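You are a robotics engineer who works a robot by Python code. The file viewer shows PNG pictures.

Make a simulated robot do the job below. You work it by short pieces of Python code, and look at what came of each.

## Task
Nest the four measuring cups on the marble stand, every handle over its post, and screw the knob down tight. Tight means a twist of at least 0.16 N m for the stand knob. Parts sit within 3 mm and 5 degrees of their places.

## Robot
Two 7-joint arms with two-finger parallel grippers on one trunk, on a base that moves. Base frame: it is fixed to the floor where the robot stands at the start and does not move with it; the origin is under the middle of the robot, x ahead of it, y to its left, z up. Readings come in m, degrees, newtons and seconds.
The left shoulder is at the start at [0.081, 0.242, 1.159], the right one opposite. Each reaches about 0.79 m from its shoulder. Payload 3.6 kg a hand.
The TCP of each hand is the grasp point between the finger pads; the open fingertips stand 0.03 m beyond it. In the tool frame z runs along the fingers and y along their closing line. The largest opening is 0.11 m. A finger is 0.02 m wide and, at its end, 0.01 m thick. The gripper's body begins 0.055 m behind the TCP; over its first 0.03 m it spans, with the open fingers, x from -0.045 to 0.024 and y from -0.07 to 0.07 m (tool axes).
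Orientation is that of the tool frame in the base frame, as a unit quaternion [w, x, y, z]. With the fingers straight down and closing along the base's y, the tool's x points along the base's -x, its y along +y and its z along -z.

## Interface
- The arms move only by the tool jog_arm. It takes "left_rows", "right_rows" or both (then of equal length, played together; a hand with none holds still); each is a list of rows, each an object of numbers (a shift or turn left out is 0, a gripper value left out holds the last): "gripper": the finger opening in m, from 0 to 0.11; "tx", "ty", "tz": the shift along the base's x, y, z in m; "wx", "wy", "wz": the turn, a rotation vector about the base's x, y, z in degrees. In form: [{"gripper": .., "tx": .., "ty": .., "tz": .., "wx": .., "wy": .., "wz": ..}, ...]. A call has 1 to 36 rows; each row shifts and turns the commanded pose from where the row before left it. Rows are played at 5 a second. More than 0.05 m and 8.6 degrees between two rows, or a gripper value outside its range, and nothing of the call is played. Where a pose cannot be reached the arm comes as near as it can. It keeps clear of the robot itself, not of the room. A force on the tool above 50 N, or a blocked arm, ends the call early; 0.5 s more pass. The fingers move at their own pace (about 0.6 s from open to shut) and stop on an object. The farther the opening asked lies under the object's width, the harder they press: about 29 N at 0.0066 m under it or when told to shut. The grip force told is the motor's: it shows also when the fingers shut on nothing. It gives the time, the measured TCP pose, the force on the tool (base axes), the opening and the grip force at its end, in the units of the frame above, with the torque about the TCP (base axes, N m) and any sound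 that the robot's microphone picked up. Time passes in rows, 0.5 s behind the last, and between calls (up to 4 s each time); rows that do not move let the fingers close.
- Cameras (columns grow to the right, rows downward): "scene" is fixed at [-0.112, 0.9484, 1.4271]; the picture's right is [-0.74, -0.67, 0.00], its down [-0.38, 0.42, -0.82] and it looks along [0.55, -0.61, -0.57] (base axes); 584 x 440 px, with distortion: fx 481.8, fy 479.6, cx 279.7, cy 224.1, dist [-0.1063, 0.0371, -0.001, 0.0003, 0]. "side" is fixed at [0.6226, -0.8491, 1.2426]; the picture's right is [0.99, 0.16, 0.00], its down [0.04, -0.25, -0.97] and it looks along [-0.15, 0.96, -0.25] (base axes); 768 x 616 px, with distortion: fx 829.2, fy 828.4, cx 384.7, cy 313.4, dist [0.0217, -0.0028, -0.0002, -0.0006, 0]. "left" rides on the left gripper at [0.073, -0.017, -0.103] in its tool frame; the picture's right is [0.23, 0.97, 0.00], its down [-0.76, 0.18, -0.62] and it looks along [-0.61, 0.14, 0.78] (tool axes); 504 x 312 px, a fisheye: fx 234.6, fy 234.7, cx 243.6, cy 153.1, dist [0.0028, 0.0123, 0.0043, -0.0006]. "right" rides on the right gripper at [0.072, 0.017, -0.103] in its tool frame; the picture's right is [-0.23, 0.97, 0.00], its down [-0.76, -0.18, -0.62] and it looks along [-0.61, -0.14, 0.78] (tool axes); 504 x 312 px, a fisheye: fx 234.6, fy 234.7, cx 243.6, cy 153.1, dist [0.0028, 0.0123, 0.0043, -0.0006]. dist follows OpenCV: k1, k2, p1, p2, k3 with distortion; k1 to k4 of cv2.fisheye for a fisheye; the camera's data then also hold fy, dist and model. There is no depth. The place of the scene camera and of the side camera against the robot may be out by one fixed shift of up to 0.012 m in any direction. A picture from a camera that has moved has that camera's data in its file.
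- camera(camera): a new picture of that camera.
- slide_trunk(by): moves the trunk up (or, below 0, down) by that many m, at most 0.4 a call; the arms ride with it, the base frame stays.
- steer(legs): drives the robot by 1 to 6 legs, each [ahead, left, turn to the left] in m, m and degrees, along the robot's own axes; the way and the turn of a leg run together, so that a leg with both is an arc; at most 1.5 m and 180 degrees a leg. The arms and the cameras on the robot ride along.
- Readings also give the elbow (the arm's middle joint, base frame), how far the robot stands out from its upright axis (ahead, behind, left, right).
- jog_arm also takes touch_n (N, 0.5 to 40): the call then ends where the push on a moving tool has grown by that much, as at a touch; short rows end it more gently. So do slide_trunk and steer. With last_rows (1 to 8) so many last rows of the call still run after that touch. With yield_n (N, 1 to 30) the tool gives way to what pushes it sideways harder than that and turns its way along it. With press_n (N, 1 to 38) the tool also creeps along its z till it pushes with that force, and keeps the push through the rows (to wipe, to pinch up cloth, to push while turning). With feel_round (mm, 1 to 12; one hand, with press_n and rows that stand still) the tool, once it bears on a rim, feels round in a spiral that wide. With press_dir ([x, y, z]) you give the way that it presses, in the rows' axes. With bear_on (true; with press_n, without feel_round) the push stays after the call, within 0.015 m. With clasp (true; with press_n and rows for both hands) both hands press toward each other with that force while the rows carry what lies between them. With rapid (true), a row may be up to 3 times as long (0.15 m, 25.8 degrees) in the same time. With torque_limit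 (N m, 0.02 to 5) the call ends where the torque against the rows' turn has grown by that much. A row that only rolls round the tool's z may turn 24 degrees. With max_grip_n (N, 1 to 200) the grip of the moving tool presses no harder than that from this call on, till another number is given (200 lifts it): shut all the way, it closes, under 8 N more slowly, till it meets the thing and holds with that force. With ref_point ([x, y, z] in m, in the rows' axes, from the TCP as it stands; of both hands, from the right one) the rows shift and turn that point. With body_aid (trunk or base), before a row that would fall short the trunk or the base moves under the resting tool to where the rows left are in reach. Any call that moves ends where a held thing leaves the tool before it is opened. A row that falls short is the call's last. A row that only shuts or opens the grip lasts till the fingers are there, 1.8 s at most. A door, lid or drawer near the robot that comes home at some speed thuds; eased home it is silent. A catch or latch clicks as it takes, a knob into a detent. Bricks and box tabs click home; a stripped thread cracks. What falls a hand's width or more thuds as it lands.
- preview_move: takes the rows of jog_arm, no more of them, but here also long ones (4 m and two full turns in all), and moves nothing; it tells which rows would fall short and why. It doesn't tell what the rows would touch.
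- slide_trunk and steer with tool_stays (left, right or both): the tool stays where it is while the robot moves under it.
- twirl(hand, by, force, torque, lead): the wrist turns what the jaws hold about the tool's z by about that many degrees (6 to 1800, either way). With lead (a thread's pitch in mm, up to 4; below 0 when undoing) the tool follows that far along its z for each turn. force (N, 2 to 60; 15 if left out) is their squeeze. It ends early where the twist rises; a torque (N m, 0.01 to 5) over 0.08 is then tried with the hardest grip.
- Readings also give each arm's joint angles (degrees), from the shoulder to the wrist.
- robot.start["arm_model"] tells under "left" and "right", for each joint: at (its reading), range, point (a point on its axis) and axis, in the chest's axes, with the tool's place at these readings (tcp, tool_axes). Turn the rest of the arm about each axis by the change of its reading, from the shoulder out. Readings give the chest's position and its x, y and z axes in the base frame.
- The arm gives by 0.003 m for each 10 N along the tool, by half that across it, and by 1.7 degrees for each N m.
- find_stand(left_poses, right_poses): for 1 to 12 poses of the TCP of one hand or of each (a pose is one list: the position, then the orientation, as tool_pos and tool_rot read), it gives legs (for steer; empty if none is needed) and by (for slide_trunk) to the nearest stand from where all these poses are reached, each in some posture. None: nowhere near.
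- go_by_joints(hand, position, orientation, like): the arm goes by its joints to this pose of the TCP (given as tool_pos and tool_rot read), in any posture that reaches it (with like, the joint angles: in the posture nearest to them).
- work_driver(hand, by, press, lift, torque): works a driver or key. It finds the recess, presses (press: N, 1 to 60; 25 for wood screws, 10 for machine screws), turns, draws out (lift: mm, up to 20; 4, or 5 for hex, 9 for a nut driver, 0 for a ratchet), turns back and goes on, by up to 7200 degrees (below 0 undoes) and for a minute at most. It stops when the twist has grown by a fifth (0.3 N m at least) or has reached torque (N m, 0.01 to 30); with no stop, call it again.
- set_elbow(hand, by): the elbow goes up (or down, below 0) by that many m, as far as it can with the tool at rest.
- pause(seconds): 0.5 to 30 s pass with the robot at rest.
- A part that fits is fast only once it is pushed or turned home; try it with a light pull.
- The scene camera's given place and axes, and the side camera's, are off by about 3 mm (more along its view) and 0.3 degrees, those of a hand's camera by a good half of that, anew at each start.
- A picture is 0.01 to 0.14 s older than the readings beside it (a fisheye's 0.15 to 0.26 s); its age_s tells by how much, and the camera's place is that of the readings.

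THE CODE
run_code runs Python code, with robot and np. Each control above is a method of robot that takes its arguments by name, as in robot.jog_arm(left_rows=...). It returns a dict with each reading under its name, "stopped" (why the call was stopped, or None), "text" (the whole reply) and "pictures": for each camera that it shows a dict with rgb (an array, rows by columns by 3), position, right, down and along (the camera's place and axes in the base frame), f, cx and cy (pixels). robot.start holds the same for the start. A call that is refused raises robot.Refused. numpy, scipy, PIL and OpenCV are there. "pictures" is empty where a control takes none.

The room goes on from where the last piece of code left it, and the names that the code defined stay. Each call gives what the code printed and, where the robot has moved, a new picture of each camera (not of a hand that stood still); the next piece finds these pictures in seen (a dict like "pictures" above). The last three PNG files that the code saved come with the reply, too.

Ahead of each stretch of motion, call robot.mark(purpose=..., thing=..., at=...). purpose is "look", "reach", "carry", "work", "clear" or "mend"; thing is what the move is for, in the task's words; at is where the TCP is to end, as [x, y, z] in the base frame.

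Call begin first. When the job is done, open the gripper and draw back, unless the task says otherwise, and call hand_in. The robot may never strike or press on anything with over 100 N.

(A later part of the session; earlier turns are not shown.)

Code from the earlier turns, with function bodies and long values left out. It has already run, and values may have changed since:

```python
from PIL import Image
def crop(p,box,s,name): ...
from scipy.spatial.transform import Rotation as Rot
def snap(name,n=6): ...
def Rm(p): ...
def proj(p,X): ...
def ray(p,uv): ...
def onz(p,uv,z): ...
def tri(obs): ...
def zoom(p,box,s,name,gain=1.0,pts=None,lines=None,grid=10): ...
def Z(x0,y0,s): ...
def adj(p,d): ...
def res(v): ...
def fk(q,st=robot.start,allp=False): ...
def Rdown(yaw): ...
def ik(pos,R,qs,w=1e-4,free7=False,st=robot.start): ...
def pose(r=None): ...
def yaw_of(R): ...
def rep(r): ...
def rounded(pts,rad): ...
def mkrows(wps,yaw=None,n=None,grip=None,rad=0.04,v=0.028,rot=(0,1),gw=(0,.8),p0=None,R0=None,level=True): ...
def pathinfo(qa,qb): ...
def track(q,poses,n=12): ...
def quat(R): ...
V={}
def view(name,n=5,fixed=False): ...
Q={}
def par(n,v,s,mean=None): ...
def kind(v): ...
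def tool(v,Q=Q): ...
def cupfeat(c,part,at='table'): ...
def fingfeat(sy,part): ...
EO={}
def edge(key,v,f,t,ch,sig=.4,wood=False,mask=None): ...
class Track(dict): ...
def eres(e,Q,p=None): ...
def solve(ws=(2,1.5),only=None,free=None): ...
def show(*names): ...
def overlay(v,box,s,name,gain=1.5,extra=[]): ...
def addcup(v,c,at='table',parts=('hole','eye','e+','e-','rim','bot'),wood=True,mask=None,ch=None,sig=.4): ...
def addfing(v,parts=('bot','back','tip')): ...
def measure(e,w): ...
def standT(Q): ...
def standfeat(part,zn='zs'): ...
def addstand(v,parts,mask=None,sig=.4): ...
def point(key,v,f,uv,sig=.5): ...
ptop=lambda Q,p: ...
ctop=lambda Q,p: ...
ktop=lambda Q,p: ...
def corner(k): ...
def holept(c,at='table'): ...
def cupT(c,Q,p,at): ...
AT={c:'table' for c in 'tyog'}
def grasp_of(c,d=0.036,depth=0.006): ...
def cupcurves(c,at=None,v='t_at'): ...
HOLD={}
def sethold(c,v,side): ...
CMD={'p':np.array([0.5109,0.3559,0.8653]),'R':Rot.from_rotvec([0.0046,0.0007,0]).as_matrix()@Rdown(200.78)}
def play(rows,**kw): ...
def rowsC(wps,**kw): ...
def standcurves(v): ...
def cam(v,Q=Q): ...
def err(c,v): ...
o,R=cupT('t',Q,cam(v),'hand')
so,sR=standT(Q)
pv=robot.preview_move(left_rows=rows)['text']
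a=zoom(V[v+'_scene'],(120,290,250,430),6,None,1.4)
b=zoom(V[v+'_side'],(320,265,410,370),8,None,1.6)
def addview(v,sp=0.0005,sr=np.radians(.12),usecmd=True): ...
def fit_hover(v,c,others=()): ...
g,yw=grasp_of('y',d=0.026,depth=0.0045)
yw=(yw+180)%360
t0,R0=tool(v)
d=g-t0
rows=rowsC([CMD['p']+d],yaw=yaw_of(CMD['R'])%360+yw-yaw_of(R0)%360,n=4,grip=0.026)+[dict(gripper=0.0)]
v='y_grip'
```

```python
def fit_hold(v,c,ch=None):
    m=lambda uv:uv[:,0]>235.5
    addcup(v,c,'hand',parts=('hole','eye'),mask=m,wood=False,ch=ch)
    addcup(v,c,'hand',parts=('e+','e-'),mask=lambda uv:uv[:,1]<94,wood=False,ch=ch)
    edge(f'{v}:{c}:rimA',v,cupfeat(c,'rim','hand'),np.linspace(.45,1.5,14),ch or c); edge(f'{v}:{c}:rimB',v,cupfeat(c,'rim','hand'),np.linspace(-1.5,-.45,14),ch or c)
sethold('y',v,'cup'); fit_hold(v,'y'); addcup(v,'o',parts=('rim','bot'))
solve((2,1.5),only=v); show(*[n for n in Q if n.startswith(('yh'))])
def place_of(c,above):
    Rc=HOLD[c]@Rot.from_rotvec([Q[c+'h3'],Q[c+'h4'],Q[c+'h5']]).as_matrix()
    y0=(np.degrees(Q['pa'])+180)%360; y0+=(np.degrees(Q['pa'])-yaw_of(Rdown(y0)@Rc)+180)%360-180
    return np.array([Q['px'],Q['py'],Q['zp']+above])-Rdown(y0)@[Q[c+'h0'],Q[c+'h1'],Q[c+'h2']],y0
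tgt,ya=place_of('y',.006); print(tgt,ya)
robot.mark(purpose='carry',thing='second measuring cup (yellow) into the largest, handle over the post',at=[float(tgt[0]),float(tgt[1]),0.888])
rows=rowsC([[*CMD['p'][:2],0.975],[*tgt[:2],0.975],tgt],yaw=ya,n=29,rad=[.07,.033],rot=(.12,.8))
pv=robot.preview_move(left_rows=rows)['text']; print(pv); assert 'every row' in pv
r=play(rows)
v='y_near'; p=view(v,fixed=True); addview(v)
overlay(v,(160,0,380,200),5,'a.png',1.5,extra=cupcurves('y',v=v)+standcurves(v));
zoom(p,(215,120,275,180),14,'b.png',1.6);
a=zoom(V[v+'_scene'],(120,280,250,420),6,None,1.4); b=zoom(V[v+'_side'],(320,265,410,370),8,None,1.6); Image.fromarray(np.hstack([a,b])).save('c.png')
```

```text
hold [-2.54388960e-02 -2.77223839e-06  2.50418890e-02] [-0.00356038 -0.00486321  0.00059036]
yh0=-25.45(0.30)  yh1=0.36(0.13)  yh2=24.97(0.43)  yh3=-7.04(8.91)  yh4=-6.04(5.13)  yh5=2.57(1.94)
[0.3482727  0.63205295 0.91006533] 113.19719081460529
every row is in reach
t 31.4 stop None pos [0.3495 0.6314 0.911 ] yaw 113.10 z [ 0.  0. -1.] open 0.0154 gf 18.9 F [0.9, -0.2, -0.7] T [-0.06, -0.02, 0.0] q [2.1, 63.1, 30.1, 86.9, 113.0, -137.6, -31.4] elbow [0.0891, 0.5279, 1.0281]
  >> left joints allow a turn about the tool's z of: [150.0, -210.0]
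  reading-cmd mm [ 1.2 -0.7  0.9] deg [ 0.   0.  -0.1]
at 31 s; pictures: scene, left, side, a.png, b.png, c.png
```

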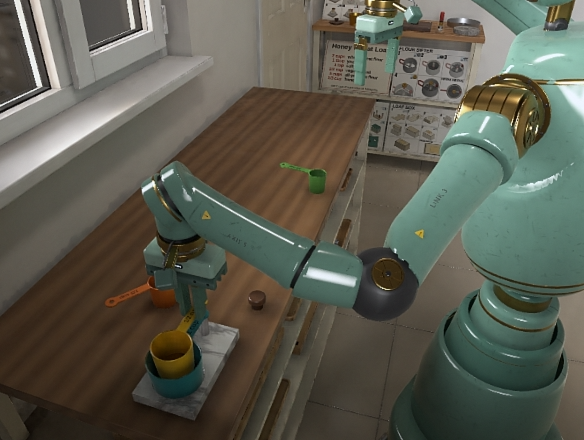

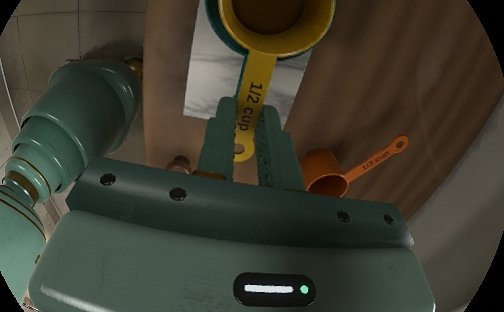

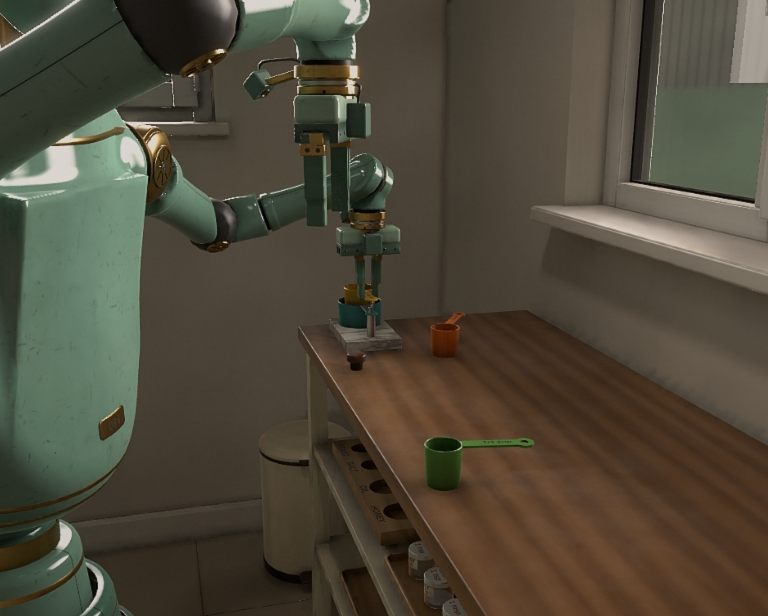

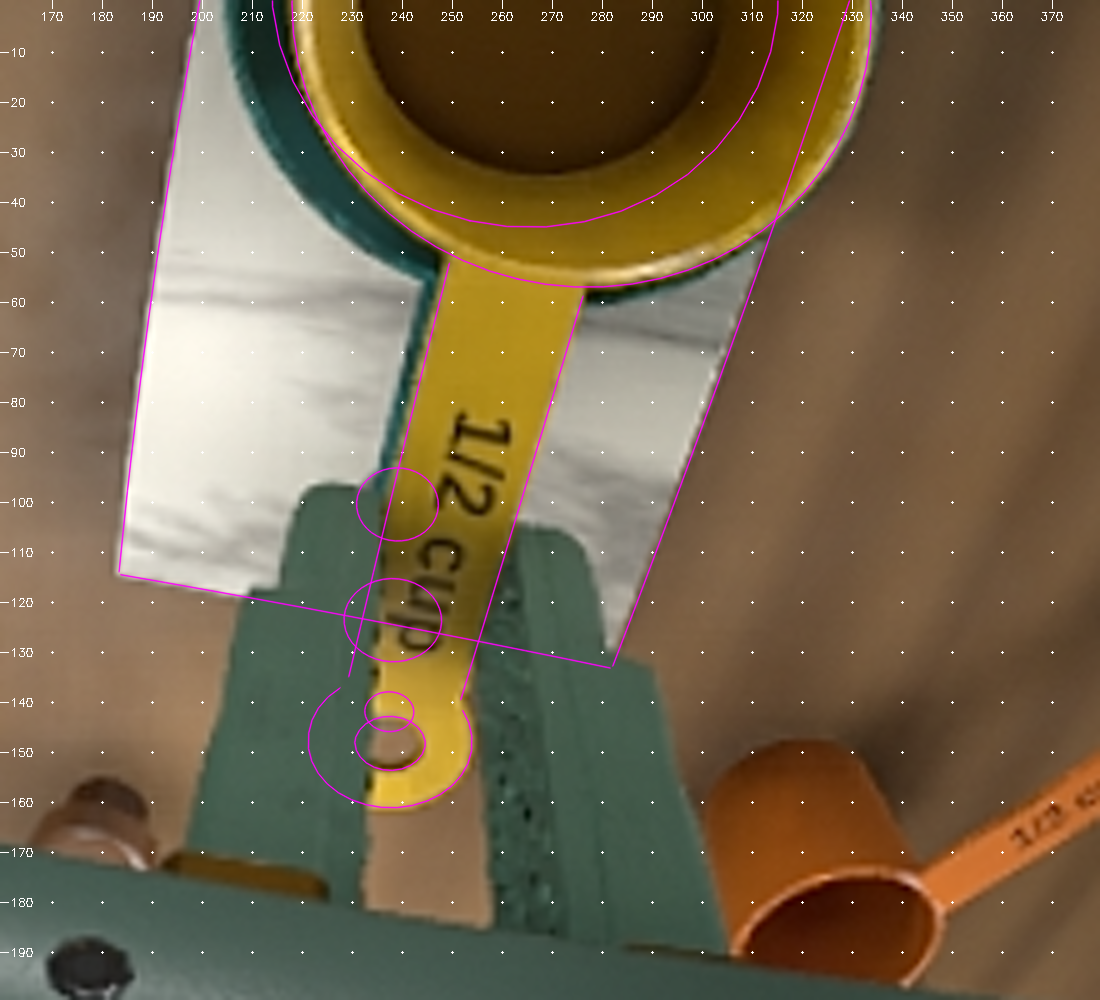

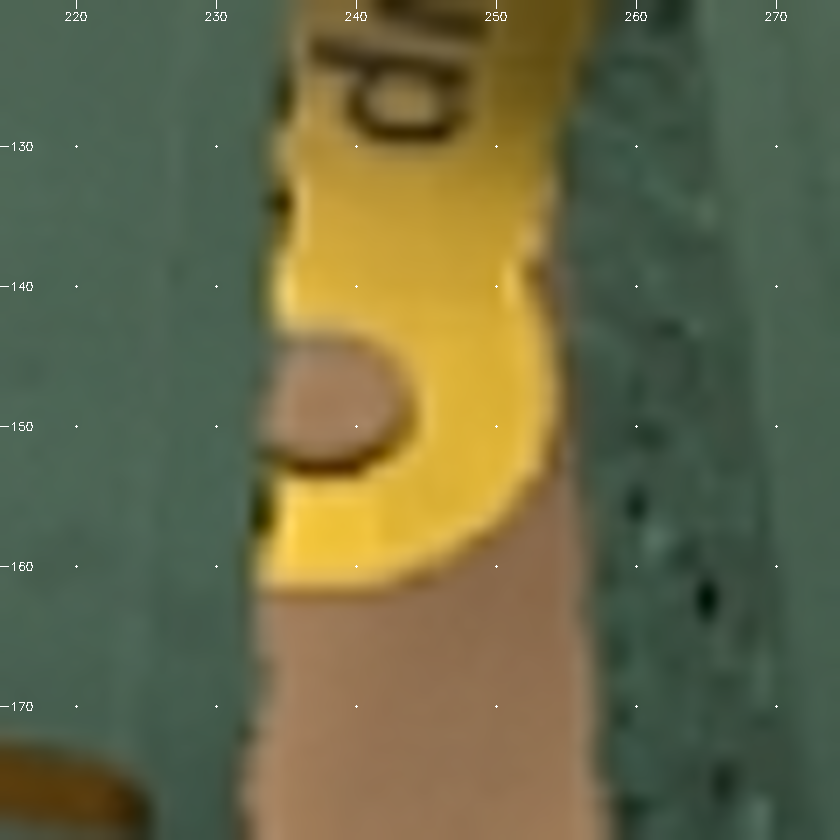

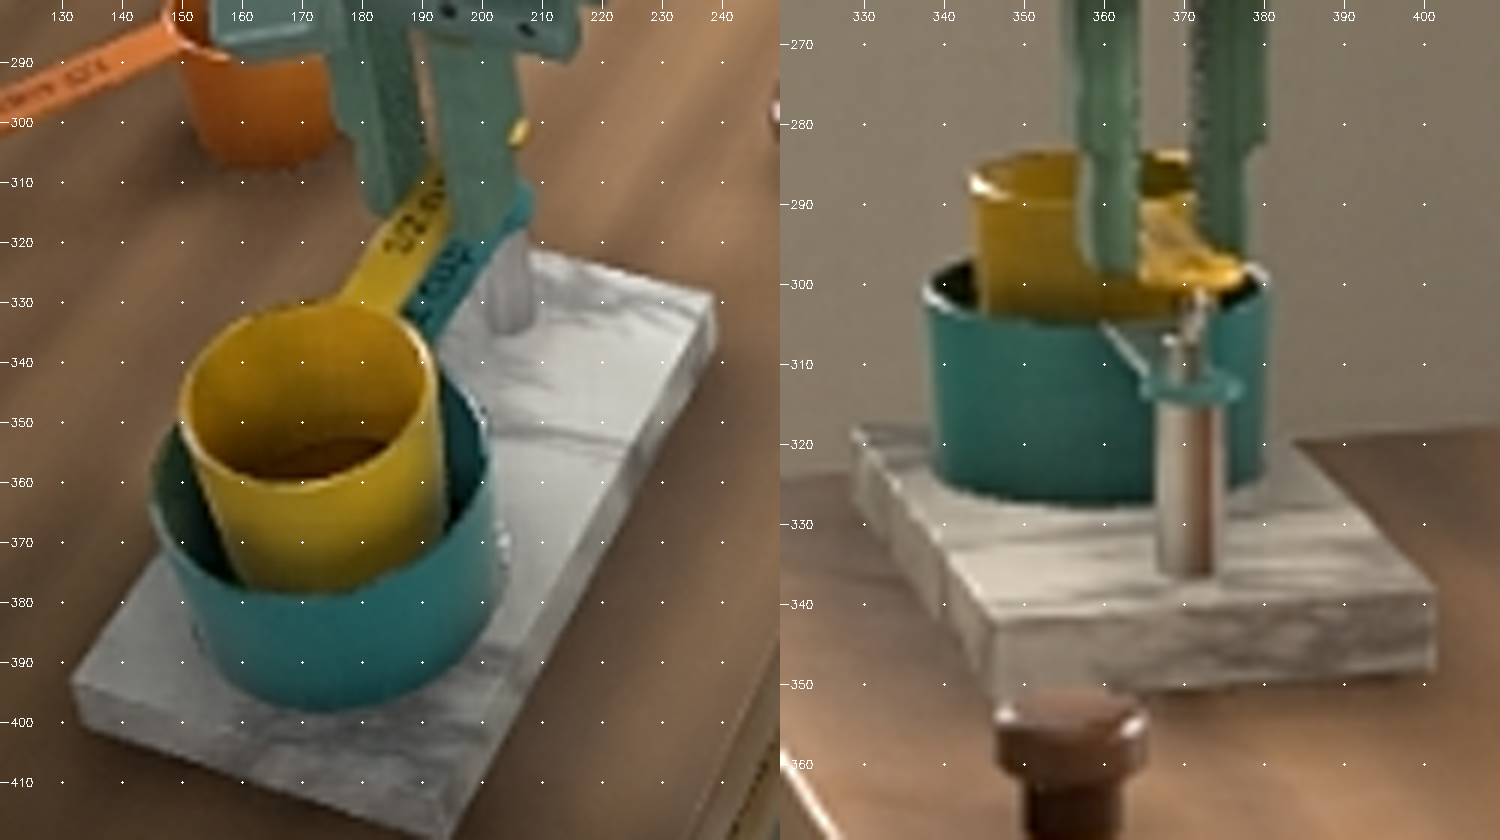

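```python
def setstand(c,z):
    o,R=standT(Q); x=o-R[:,0]*Q['L']; par(c+'sx',x[0],.002); par(c+'sy',x[1],.002); par(c+'sz',z,.002); par(c+'sa',Q['pa'],.03); AT[c]='stand'
setstand('t',.8578)
addcup('t_rel','t','stand',parts=('eye',),wood=False,ch='dark',mask=lambda uv:uv[:,1]<78)
addcup('t_rel','t','stand',parts=('e+','e-'),wood=False,ch='dark',mask=lambda uv:(uv[:,1]>90)&(uv[:,1]<112))
addstand('t_rel',['front','s+','s-'],mask=lambda uv:(uv[:,0]<230)&(uv[:,1]<130)|(uv[:,1]<105))
fit_hold(v,'y'); 
for k in('e+','e-'): del EO[f'{v}:y:{k}']
nofing=lambda uv:(uv[:,0]<207)|((uv[:,0]>283)&(uv[:,1]>52)&(uv[:,1]<126))
addstand(v,['front','s+','s-'],mask=nofing)
edge(v+':t:rim',v,cupfeat('t','rim','stand'),np.linspace(-1.5,-.3,18),'dark'); edge(v+':t:rim2',v,cupfeat('t','rim','stand'),np.linspace(.35,.8,8),'dark')
edge(v+':t:e-',v,cupfeat('t','e-','stand'),np.linspace(.046,.07,8),'dark')
addcup(v,'o',parts=('hole','eye','e+','e-','bot'))
edge(v+'_scene:y:rim',v+'_scene',cupfeat('y','rim','hand'),np.linspace(.5,2.0,14),'y'); edge(v+'_scene:y:rim2',v+'_scene',cupfeat('y','rim','hand'),np.linspace(-1.1,-.4,8),'y')
solve((2,1.5),only=(v,'t_rel')); show(*[n for n in Q if n.startswith(('left','v_'+v,'yh','ts','z','p'))],'H','L')
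e,da=err('y',v)
o,R=cupT('y',Q,cam(v),'hand'); so,sR=standT(Q); print('yellow in stand',sR.T@(o-so),'teal',sR.T@(cupT('t',Q,None,'stand')[0]-so))
overlay(v,(160,0,430,200),5,'a.png',1.5,extra=standcurves(v));
a=overlay(v+'_scene',(120,280,250,420),6,None,1.4,extra=cupcurves('y',v=v)+cupcurves('t',v=v)); b=overlay(v+'_side',(320,265,410,370),8,None,1.6,extra=cupcurves('y',v=v)+cupcurves('t',v=v)); Image.fromarray(np.hstack([a,b])).save('c.png')
```

```text
left0=-1.12(0.15)  left1=1.60(0.24)  left2=-0.45(0.37)  left3=0.92(1.01)  left4=-0.62(0.85)  left5=0.94(0.72)  zt=791.63(0.46)  px=358.62(0.20)  py=608.77(0.25)  pa=-1163.88(1.22)  zs=811.32(0.43)  zp=879.09(0.64)  zc=854.17(0.77)  yh0=-25.08(0.25)  yh1=0.20(0.11)  yh2=24.61(0.40)  yh3=-4.82(8.30)  yh4=-12.81(4.22)  yh5=-1.20(1.61)  v_y_near0=-0.23(0.27)  v_y_near1=1.02(0.34)  v_y_near2=0.61(0.27)  v_y_near3=0.55(1.62)  v_y_near4=-1.25(1.49)  v_y_near5=2.09(1.29)  tsx=320.22(0.28)  tsy=698.91(0.30)  tsz=856.72(0.65)  tsa=-1168.88(2.64)  H=49.47(0.30)  L=97.76(0.15)
post-hole mm [-0.58 -0.27 -7.88] dyaw 0.14 cup up [-0.0017  0.0129  0.9999] tool-cmd [ 0.81 -0.06  1.52]
yellow in stand [-9.77754116e-02  8.83080218e-04  8.85750267e-01] teal [-9.79790147e-02  4.17790111e-04  8.56718519e-01]
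at 31 s; pictures: a.png, c.png
```

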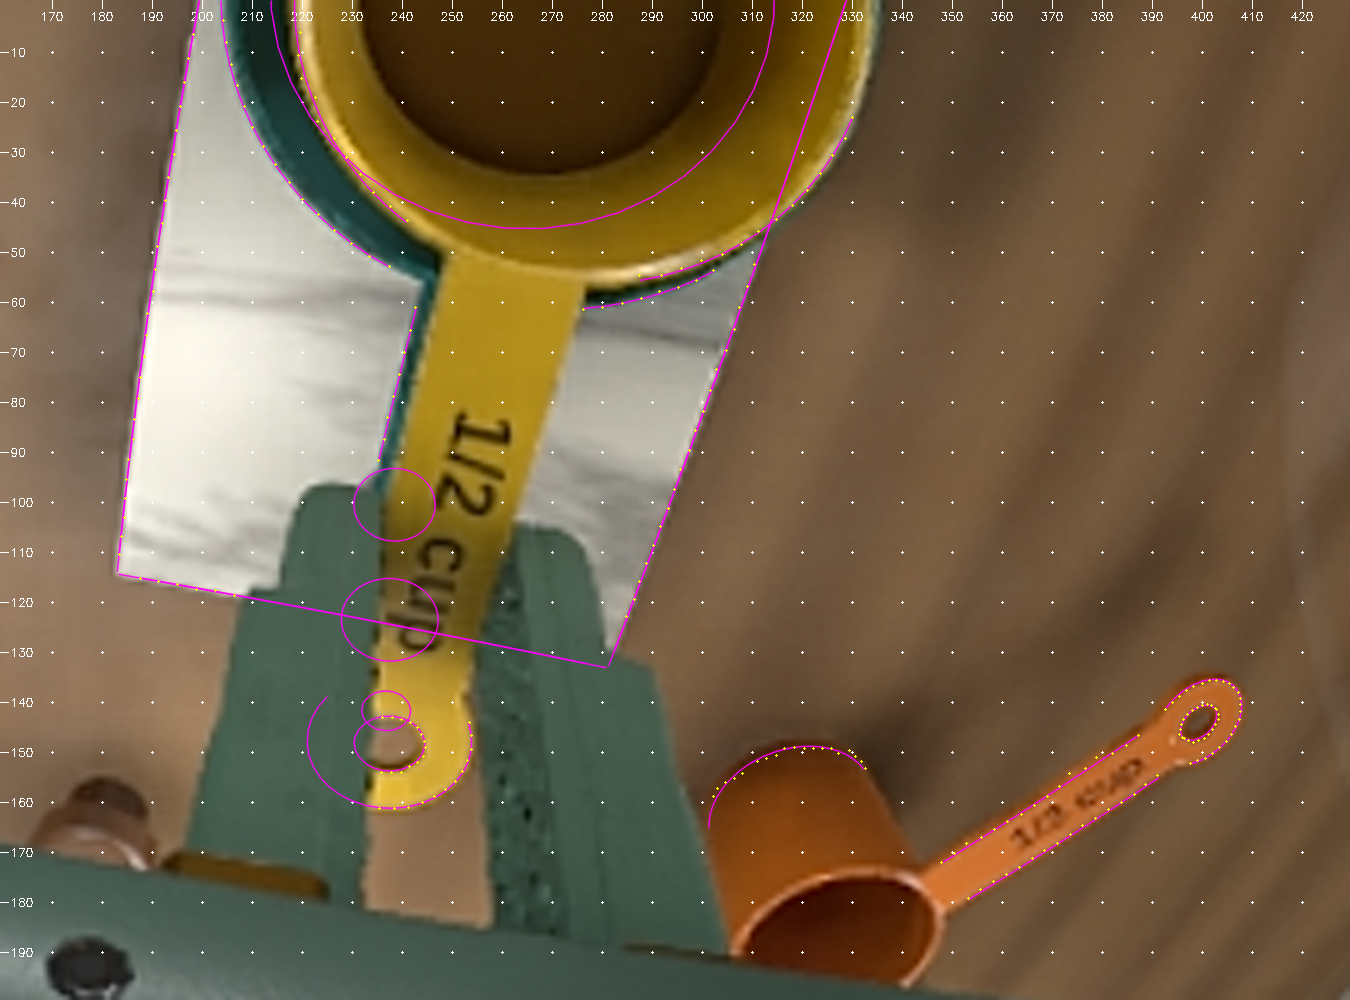

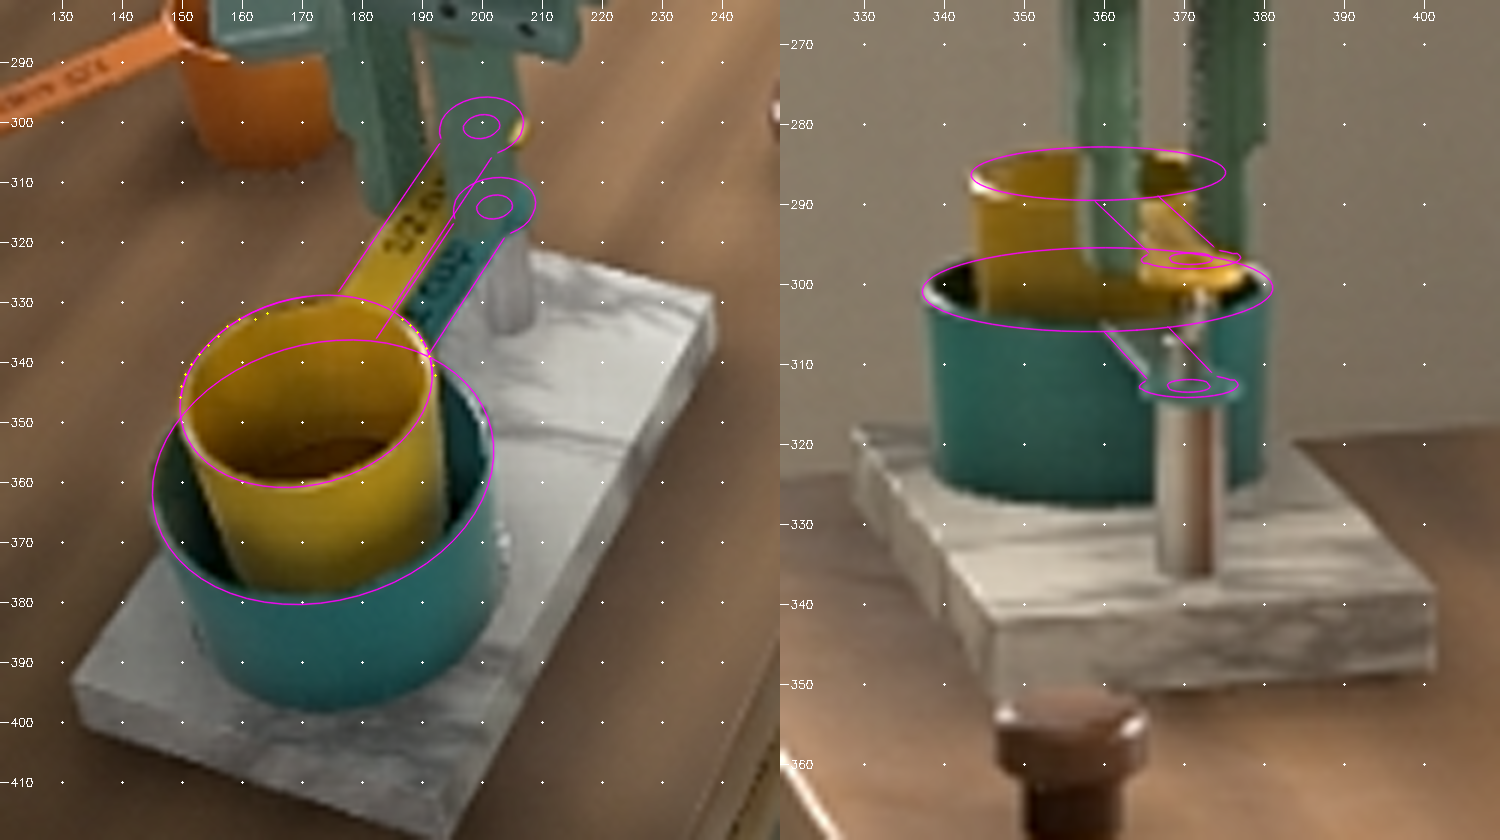

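```python
def insert(e,total,wz=0,touch=2.5):
    rows=[dict(tx=float(e[0]),ty=float(e[1]),tz=-.001,wz=float(wz)),dict(tz=-.002),dict(tz=-.002),dict(tz=-.002)]
    rest=total-.007; n=int(np.ceil(rest/.003)); rows+=[dict(tz=-rest/n)]*n
    p0=CMD['p'].copy(); R0=CMD['R'].copy(); r=play(rows,touch_n=touch)
    if r['stopped']: CMD['p'][:2]=p0[:2]+e[:2]; CMD['R']=Rot.from_rotvec([0,0,np.radians(wz)]).as_matrix()@R0
    return r
r=insert(e,.022)
v='y_in'; p=view(v,3,fixed=True); addview(v)
overlay(v,(160,0,380,200),5,'a.png',1.5,extra=cupcurves('y',v=v)+standcurves(v));
zoom(p,(215,120,275,180),14,'b.png',1.6);
a=zoom(V[v+'_scene'],(120,280,250,420),6,None,1.4); b=zoom(V[v+'_side'],(320,265,410,370),8,None,1.6); Image.fromarray(np.hstack([a,b])).save('c.png')
```

```text
t 33.5 stop None pos [0.3474 0.6314 0.8902] yaw 113.10 z [ 0.  0. -1.] open 0.0154 gf 18.9 F [0.0, 0.0, 0.5] T [-0.04, -0.02, 0.01] q [3.2, 60.0, 29.4, 86.0, 108.2, -135.7, -34.6] elbow [0.0902, 0.5202, 1.0144]
  >> left joints allow a turn about the tool's z of: [150.0, -210.0]
  reading-cmd mm [-0.3 -0.4  2.1] deg [ 0.   0.  -0.1]
at 34 s; pictures: scene, left, side, a.png, b.png, c.png
```

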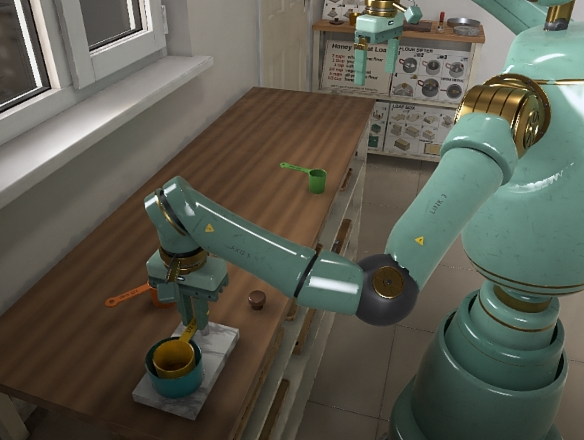

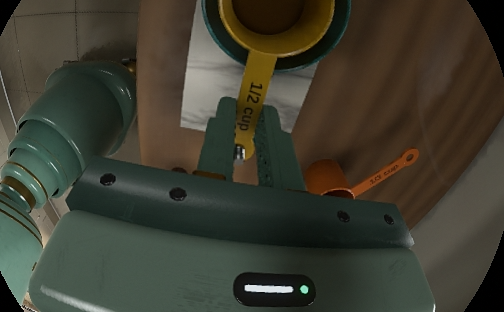

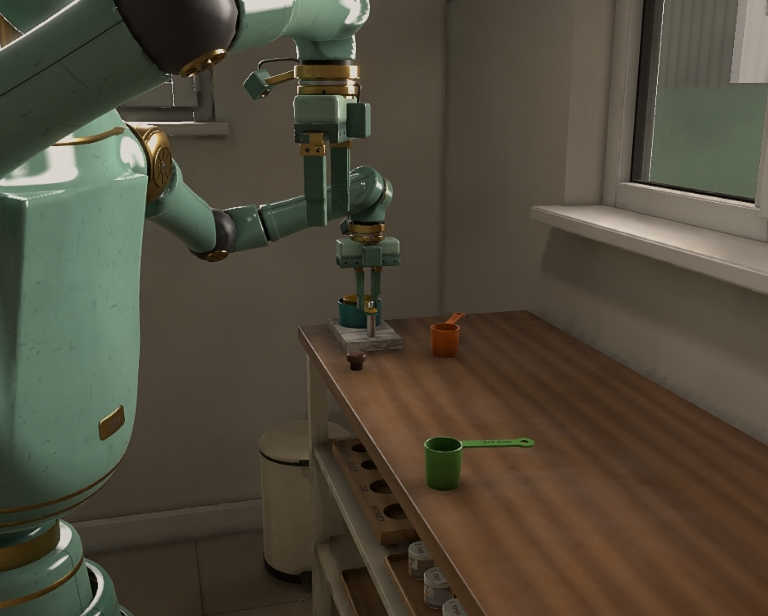

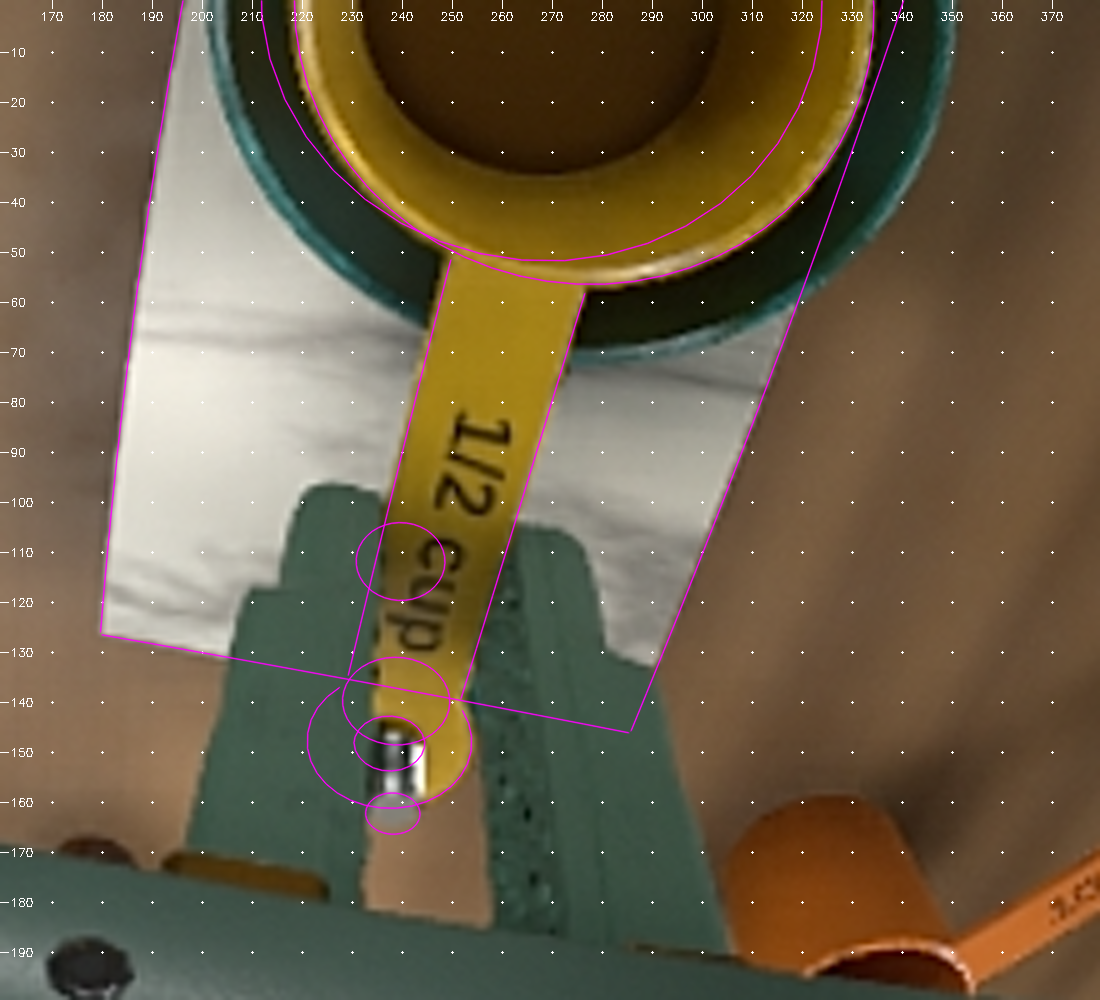

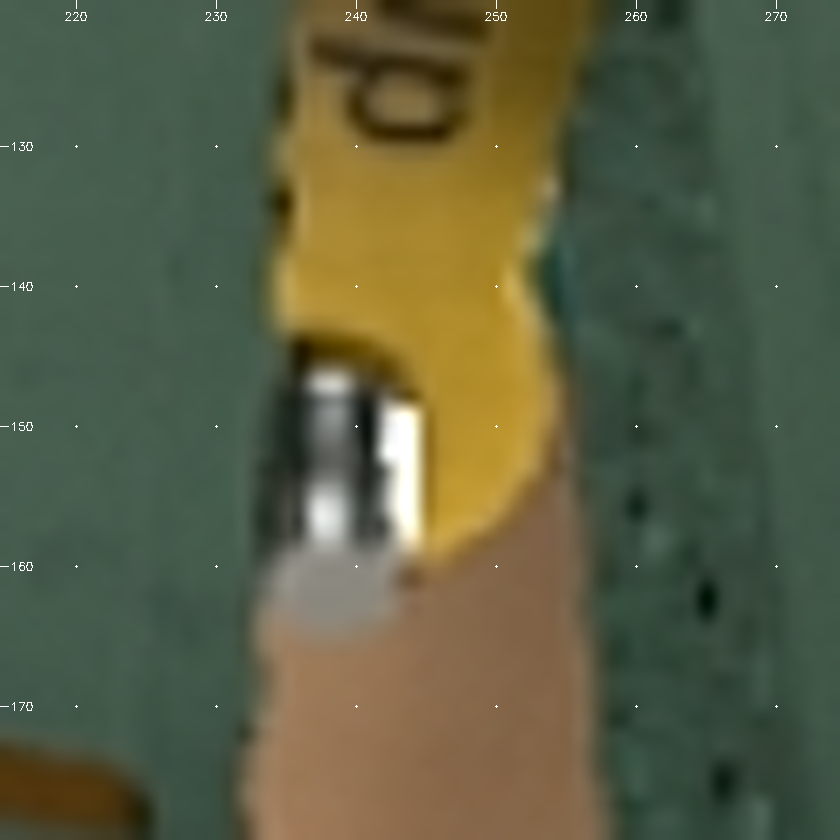

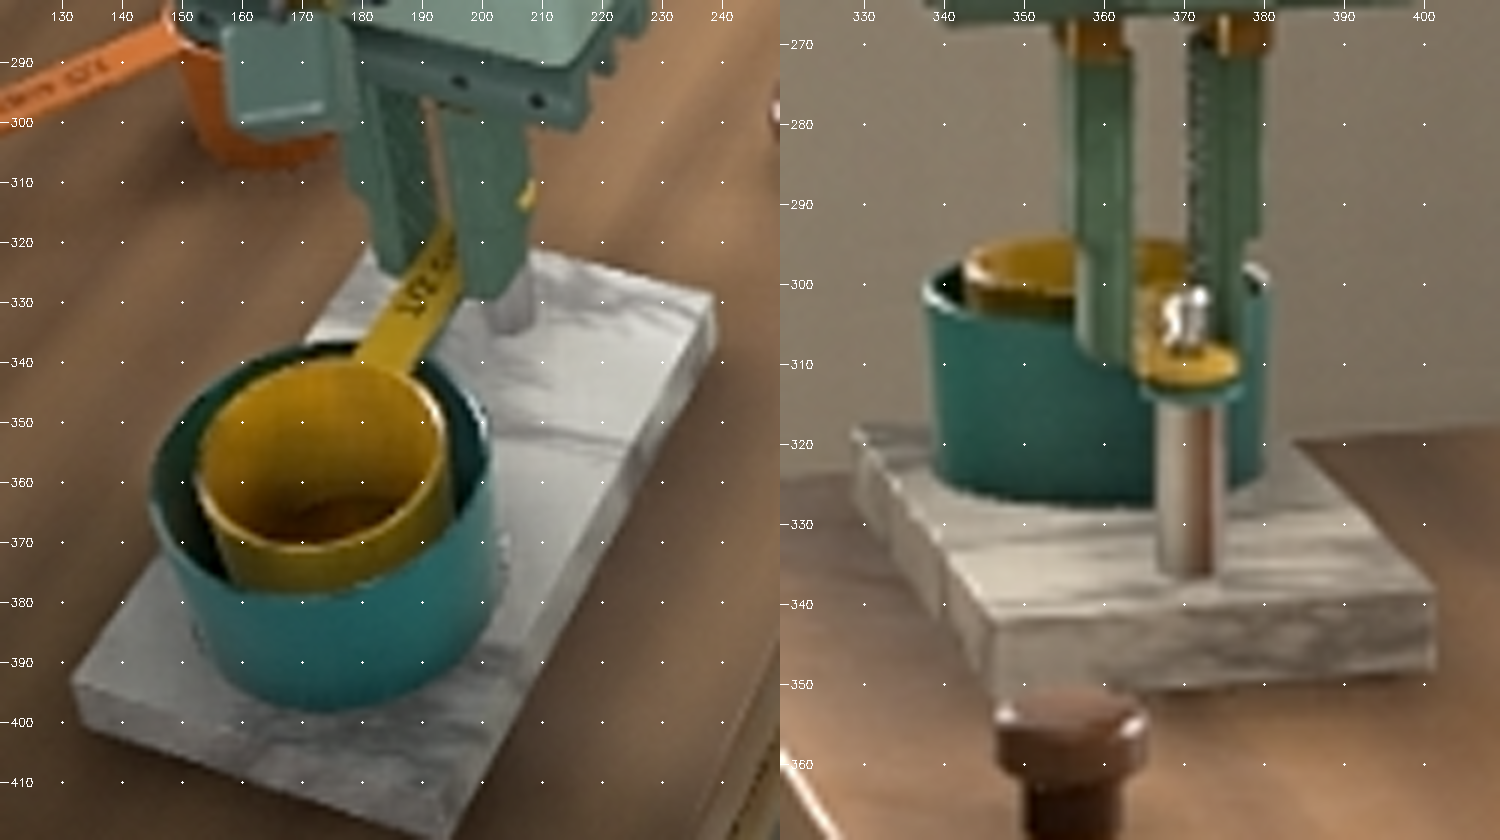

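```python
robot.mark(purpose='clear',thing='second measuring cup (yellow)',at=CMD['p'].tolist())
r=play([dict(gripper=0.034)])
v='y_rel'; p=view(v,4); addview(v)
overlay(v,(160,0,380,200),5,'c.png',1.5,extra=standcurves(v));
g,yw=grasp_of('o',d=0.026,depth=0.0045); yw=(yw+180)%360; print(g,yw)
robot.mark(purpose='reach',thing='third measuring cup (orange, 1/3 cup)',at=g.tolist())
def trap(x,a=.2):
    x=np.clip(x,0,1); return np.where(x<a,x*x/(2*a),np.where(x>1-a,1-a-(1-x)**2/(2*a),x-a/2))/(1-a)
def flatrot(rows,w0,w1):
    tot=np.sum([[w['wx'],w['wy'],w['wz']] for w in rows],0); t=np.linspace(0,1,len(rows)+1); f=np.diff(trap((t-w0)/(w1-w0)))
    for w,a in zip(rows,f): w['wx'],w['wy'],w['wz']=map(float,tot*a)
    return rows
rows=flatrot(rowsC([[*CMD['p'][:2],0.935],[*g[:2],0.935],g+[0,0,.022]],yaw=yw,n=27,rad=[.025,.04]),.19,1)
print(max(abs(w['wz']) for w in rows))
pv=robot.preview_move(left_rows=rows)['text']; print(pv); assert 'every row' in pv
r=play(rows)
v='o_hov'; p=view(v,fixed=True); addview(v)
overlay(v,(130,0,504,200),4,'a.png',1.3,extra=cupcurves('o',v=v)+standcurves(v));
a=zoom(V[v+'_scene'],(120,290,250,430),6,None,1.4); b=zoom(V[v+'_side'],(320,265,410,370),8,None,1.6); Image.fromarray(np.hstack([a,b])).save('b.png')
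```

```text
t 34.1 stop None pos [0.3483 0.6317 0.8882] yaw 113.10 z [ 0.  0. -1.] open 0.034 gf 0.0 F [0.5, 0.2, 0.7] T [0.01, 0.01, 0.02] q [3.0, 59.9, 29.5, 86.1, 108.1, -135.7, -34.6] elbow [0.091, 0.5188, 1.0128]
  >> left joints allow a turn about the tool's z of: [150.0, -210.0]
  reading-cmd mm [ 0.6 -0.1  0.1] deg [ 0.   0.  -0.1]
[0.51094303 0.66274483 0.86547446] 259.3762092970185
8.35499648390569
left hand would fall short: row 25 (row 25: the arm is stretched; short by 0.005 m and 5.0 degrees; the last pose is in reach with the trunk moved by -0.05 m; with body_aid the robot looks for a place from which the rows are in reach)
Traceback (most recent call last):
  File "code26", line 16, in <module>
    pv=robot.preview_move(left_rows=rows)['text']; print(pv); assert 'every row' in pv
                                                                     ^^^^^^^^^^^^^^^^^
AssertionError
at 34 s; pictures: scene, left, side, c.png
```

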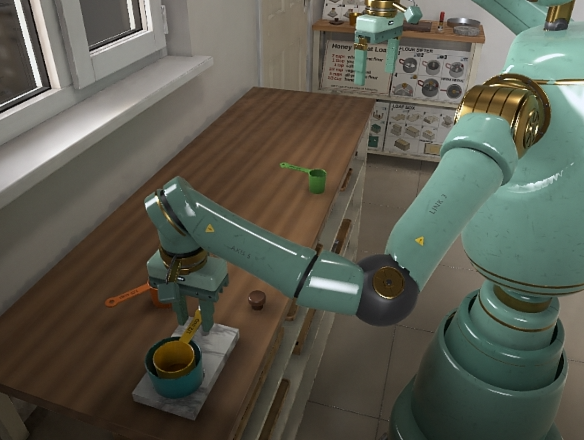

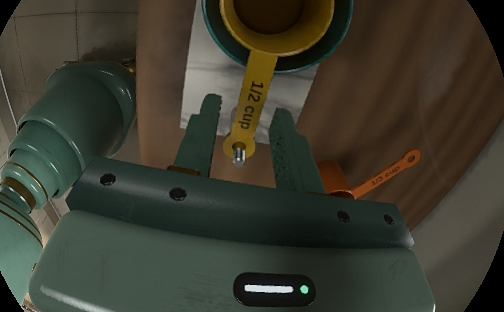

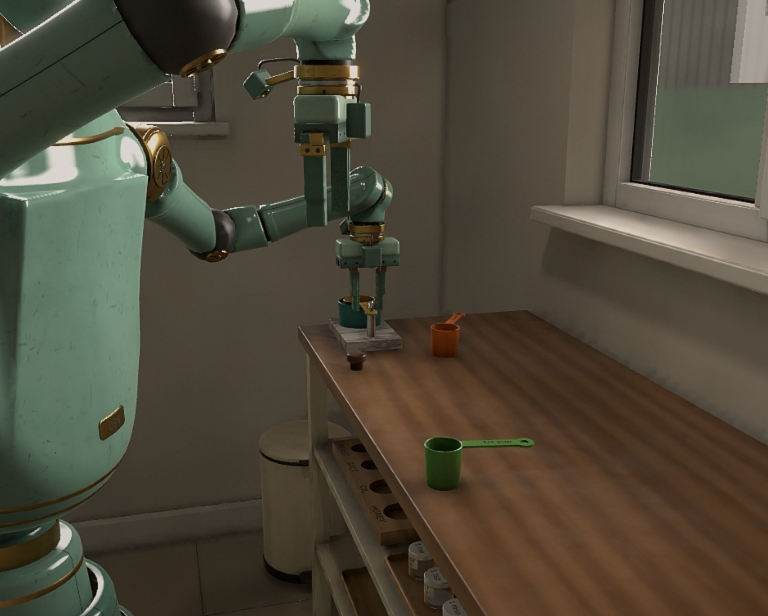

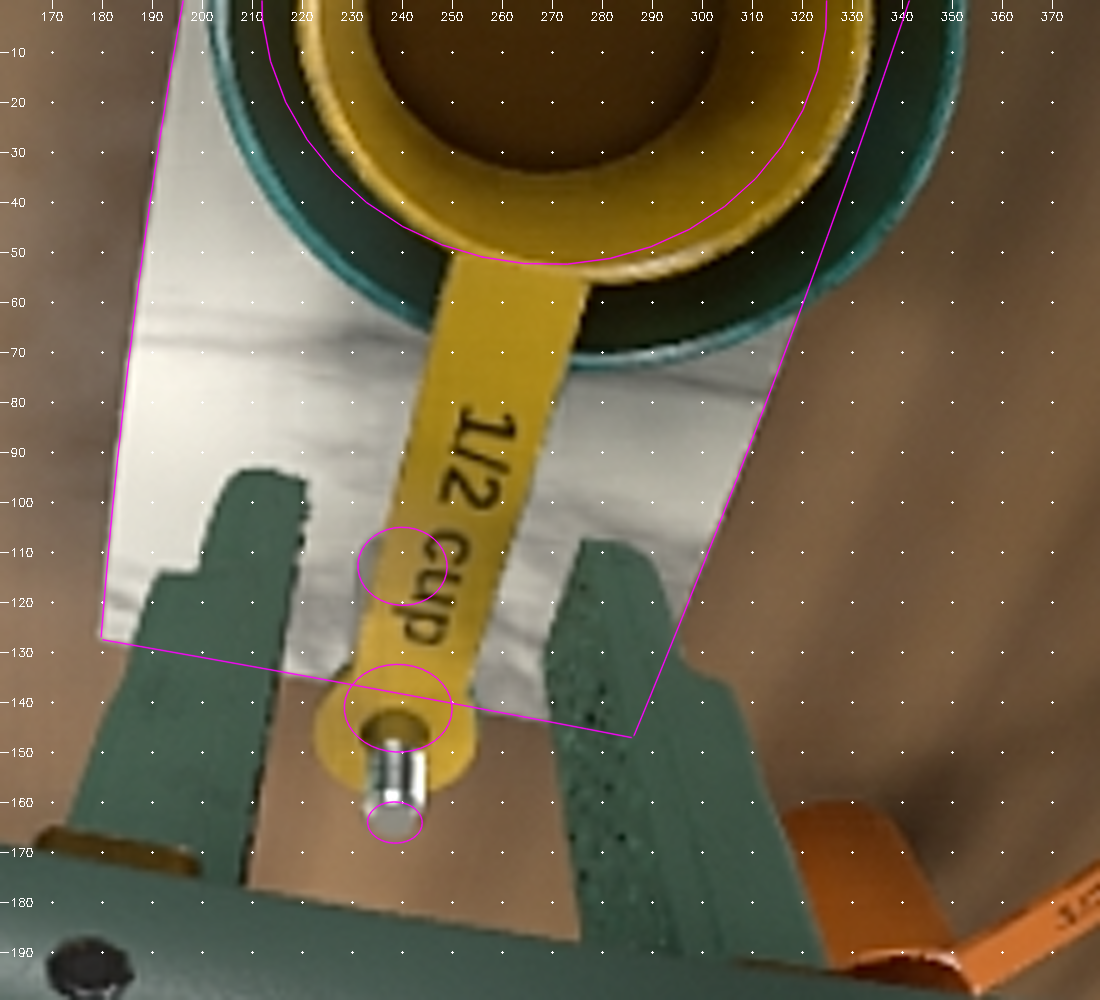

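```python
for dd in (.034,.038,.042,.046):
    g,yw=grasp_of('o',d=dd,depth=0.0045); yw=(yw+180)%360
    rows=flatrot(rowsC([[*CMD['p'][:2],0.935],[*g[:2],0.935],g+[0,0,.022]],yaw=yw,n=27,rad=[.025,.04]),.19,1)
    print(dd,robot.preview_move(left_rows=rows+[dict(tz=-.012),dict(tz=-.012)])['text'],ik(g,Rdown(yw),np.array([72,47,-20,23,73,-109,78.]),w=1e-6)[0].round(0))
```

```text
0.034 every row is in reach [  79.   45.  -20.   11.   66. -102.   71.]
0.038 every row is in reach [  74.   47.  -20.   21.   72. -107.   77.]
0.042 every row is in reach [  70.   48.  -18.   26.   74. -110.   80.]
0.046 every row is in reach [  67.   49.  -18.   30.   77. -112.   83.]
at 34 s; pictures: scene, side
```

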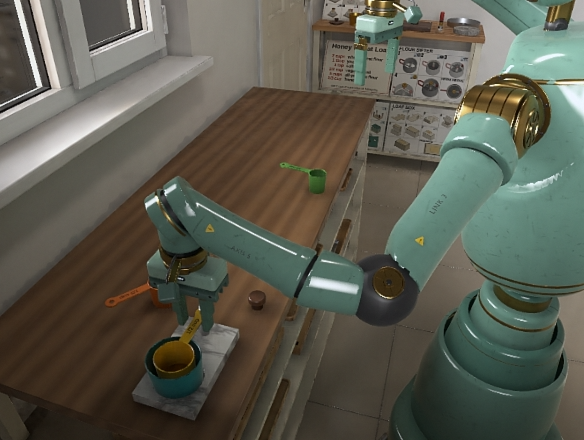

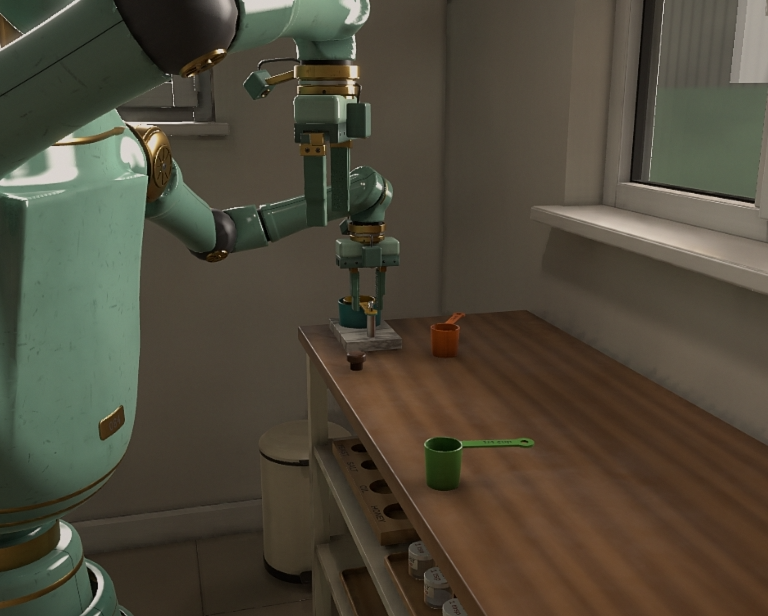

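```python
g,yw=grasp_of('o',d=0.040,depth=0.0045); yw=(yw+180)%360
robot.mark(purpose='reach',thing='third measuring cup (orange, 1/3 cup)',at=g.tolist())
rows=flatrot(rowsC([[*CMD['p'][:2],0.935],[*g[:2],0.935],g+[0,0,.022]],yaw=yw,n=27,rad=[.025,.04]),.19,1)
r=play(rows)
v='o_hov'; p=view(v,fixed=True); addview(v)
overlay(v,(130,0,504,200),4,'a.png',1.3,extra=cupcurves('o',v=v)+standcurves(v));
a=zoom(V[v+'_scene'],(120,290,250,430),6,None,1.4); b=zoom(V[v+'_side'],(320,265,410,370),8,None,1.6); Image.fromarray(np.hstack([a,b])).save('b.png')
```

```text
t 39.8 stop None pos [0.5087 0.6484 0.8871] yaw 259.13 z [-0.0044 -0.001  -1.    ] open 0.034 gf 0.0 F [-0.2, -0.7, 1.0] T [-0.01, 0.01, 0.01] q [71.8, 50.5, -25.1, 29.1, 82.4, -114.1, 83.9] elbow [0.275, 0.475, 1.0824]
  >> left joints allow a turn about the tool's z of: [250.0, -90.0]
  reading-cmd mm [ 0.3 -0.6 -0.4] deg [-0.06  0.25 -0.25]
at 40 s; pictures: scene, left, side, a.png, b.png
```

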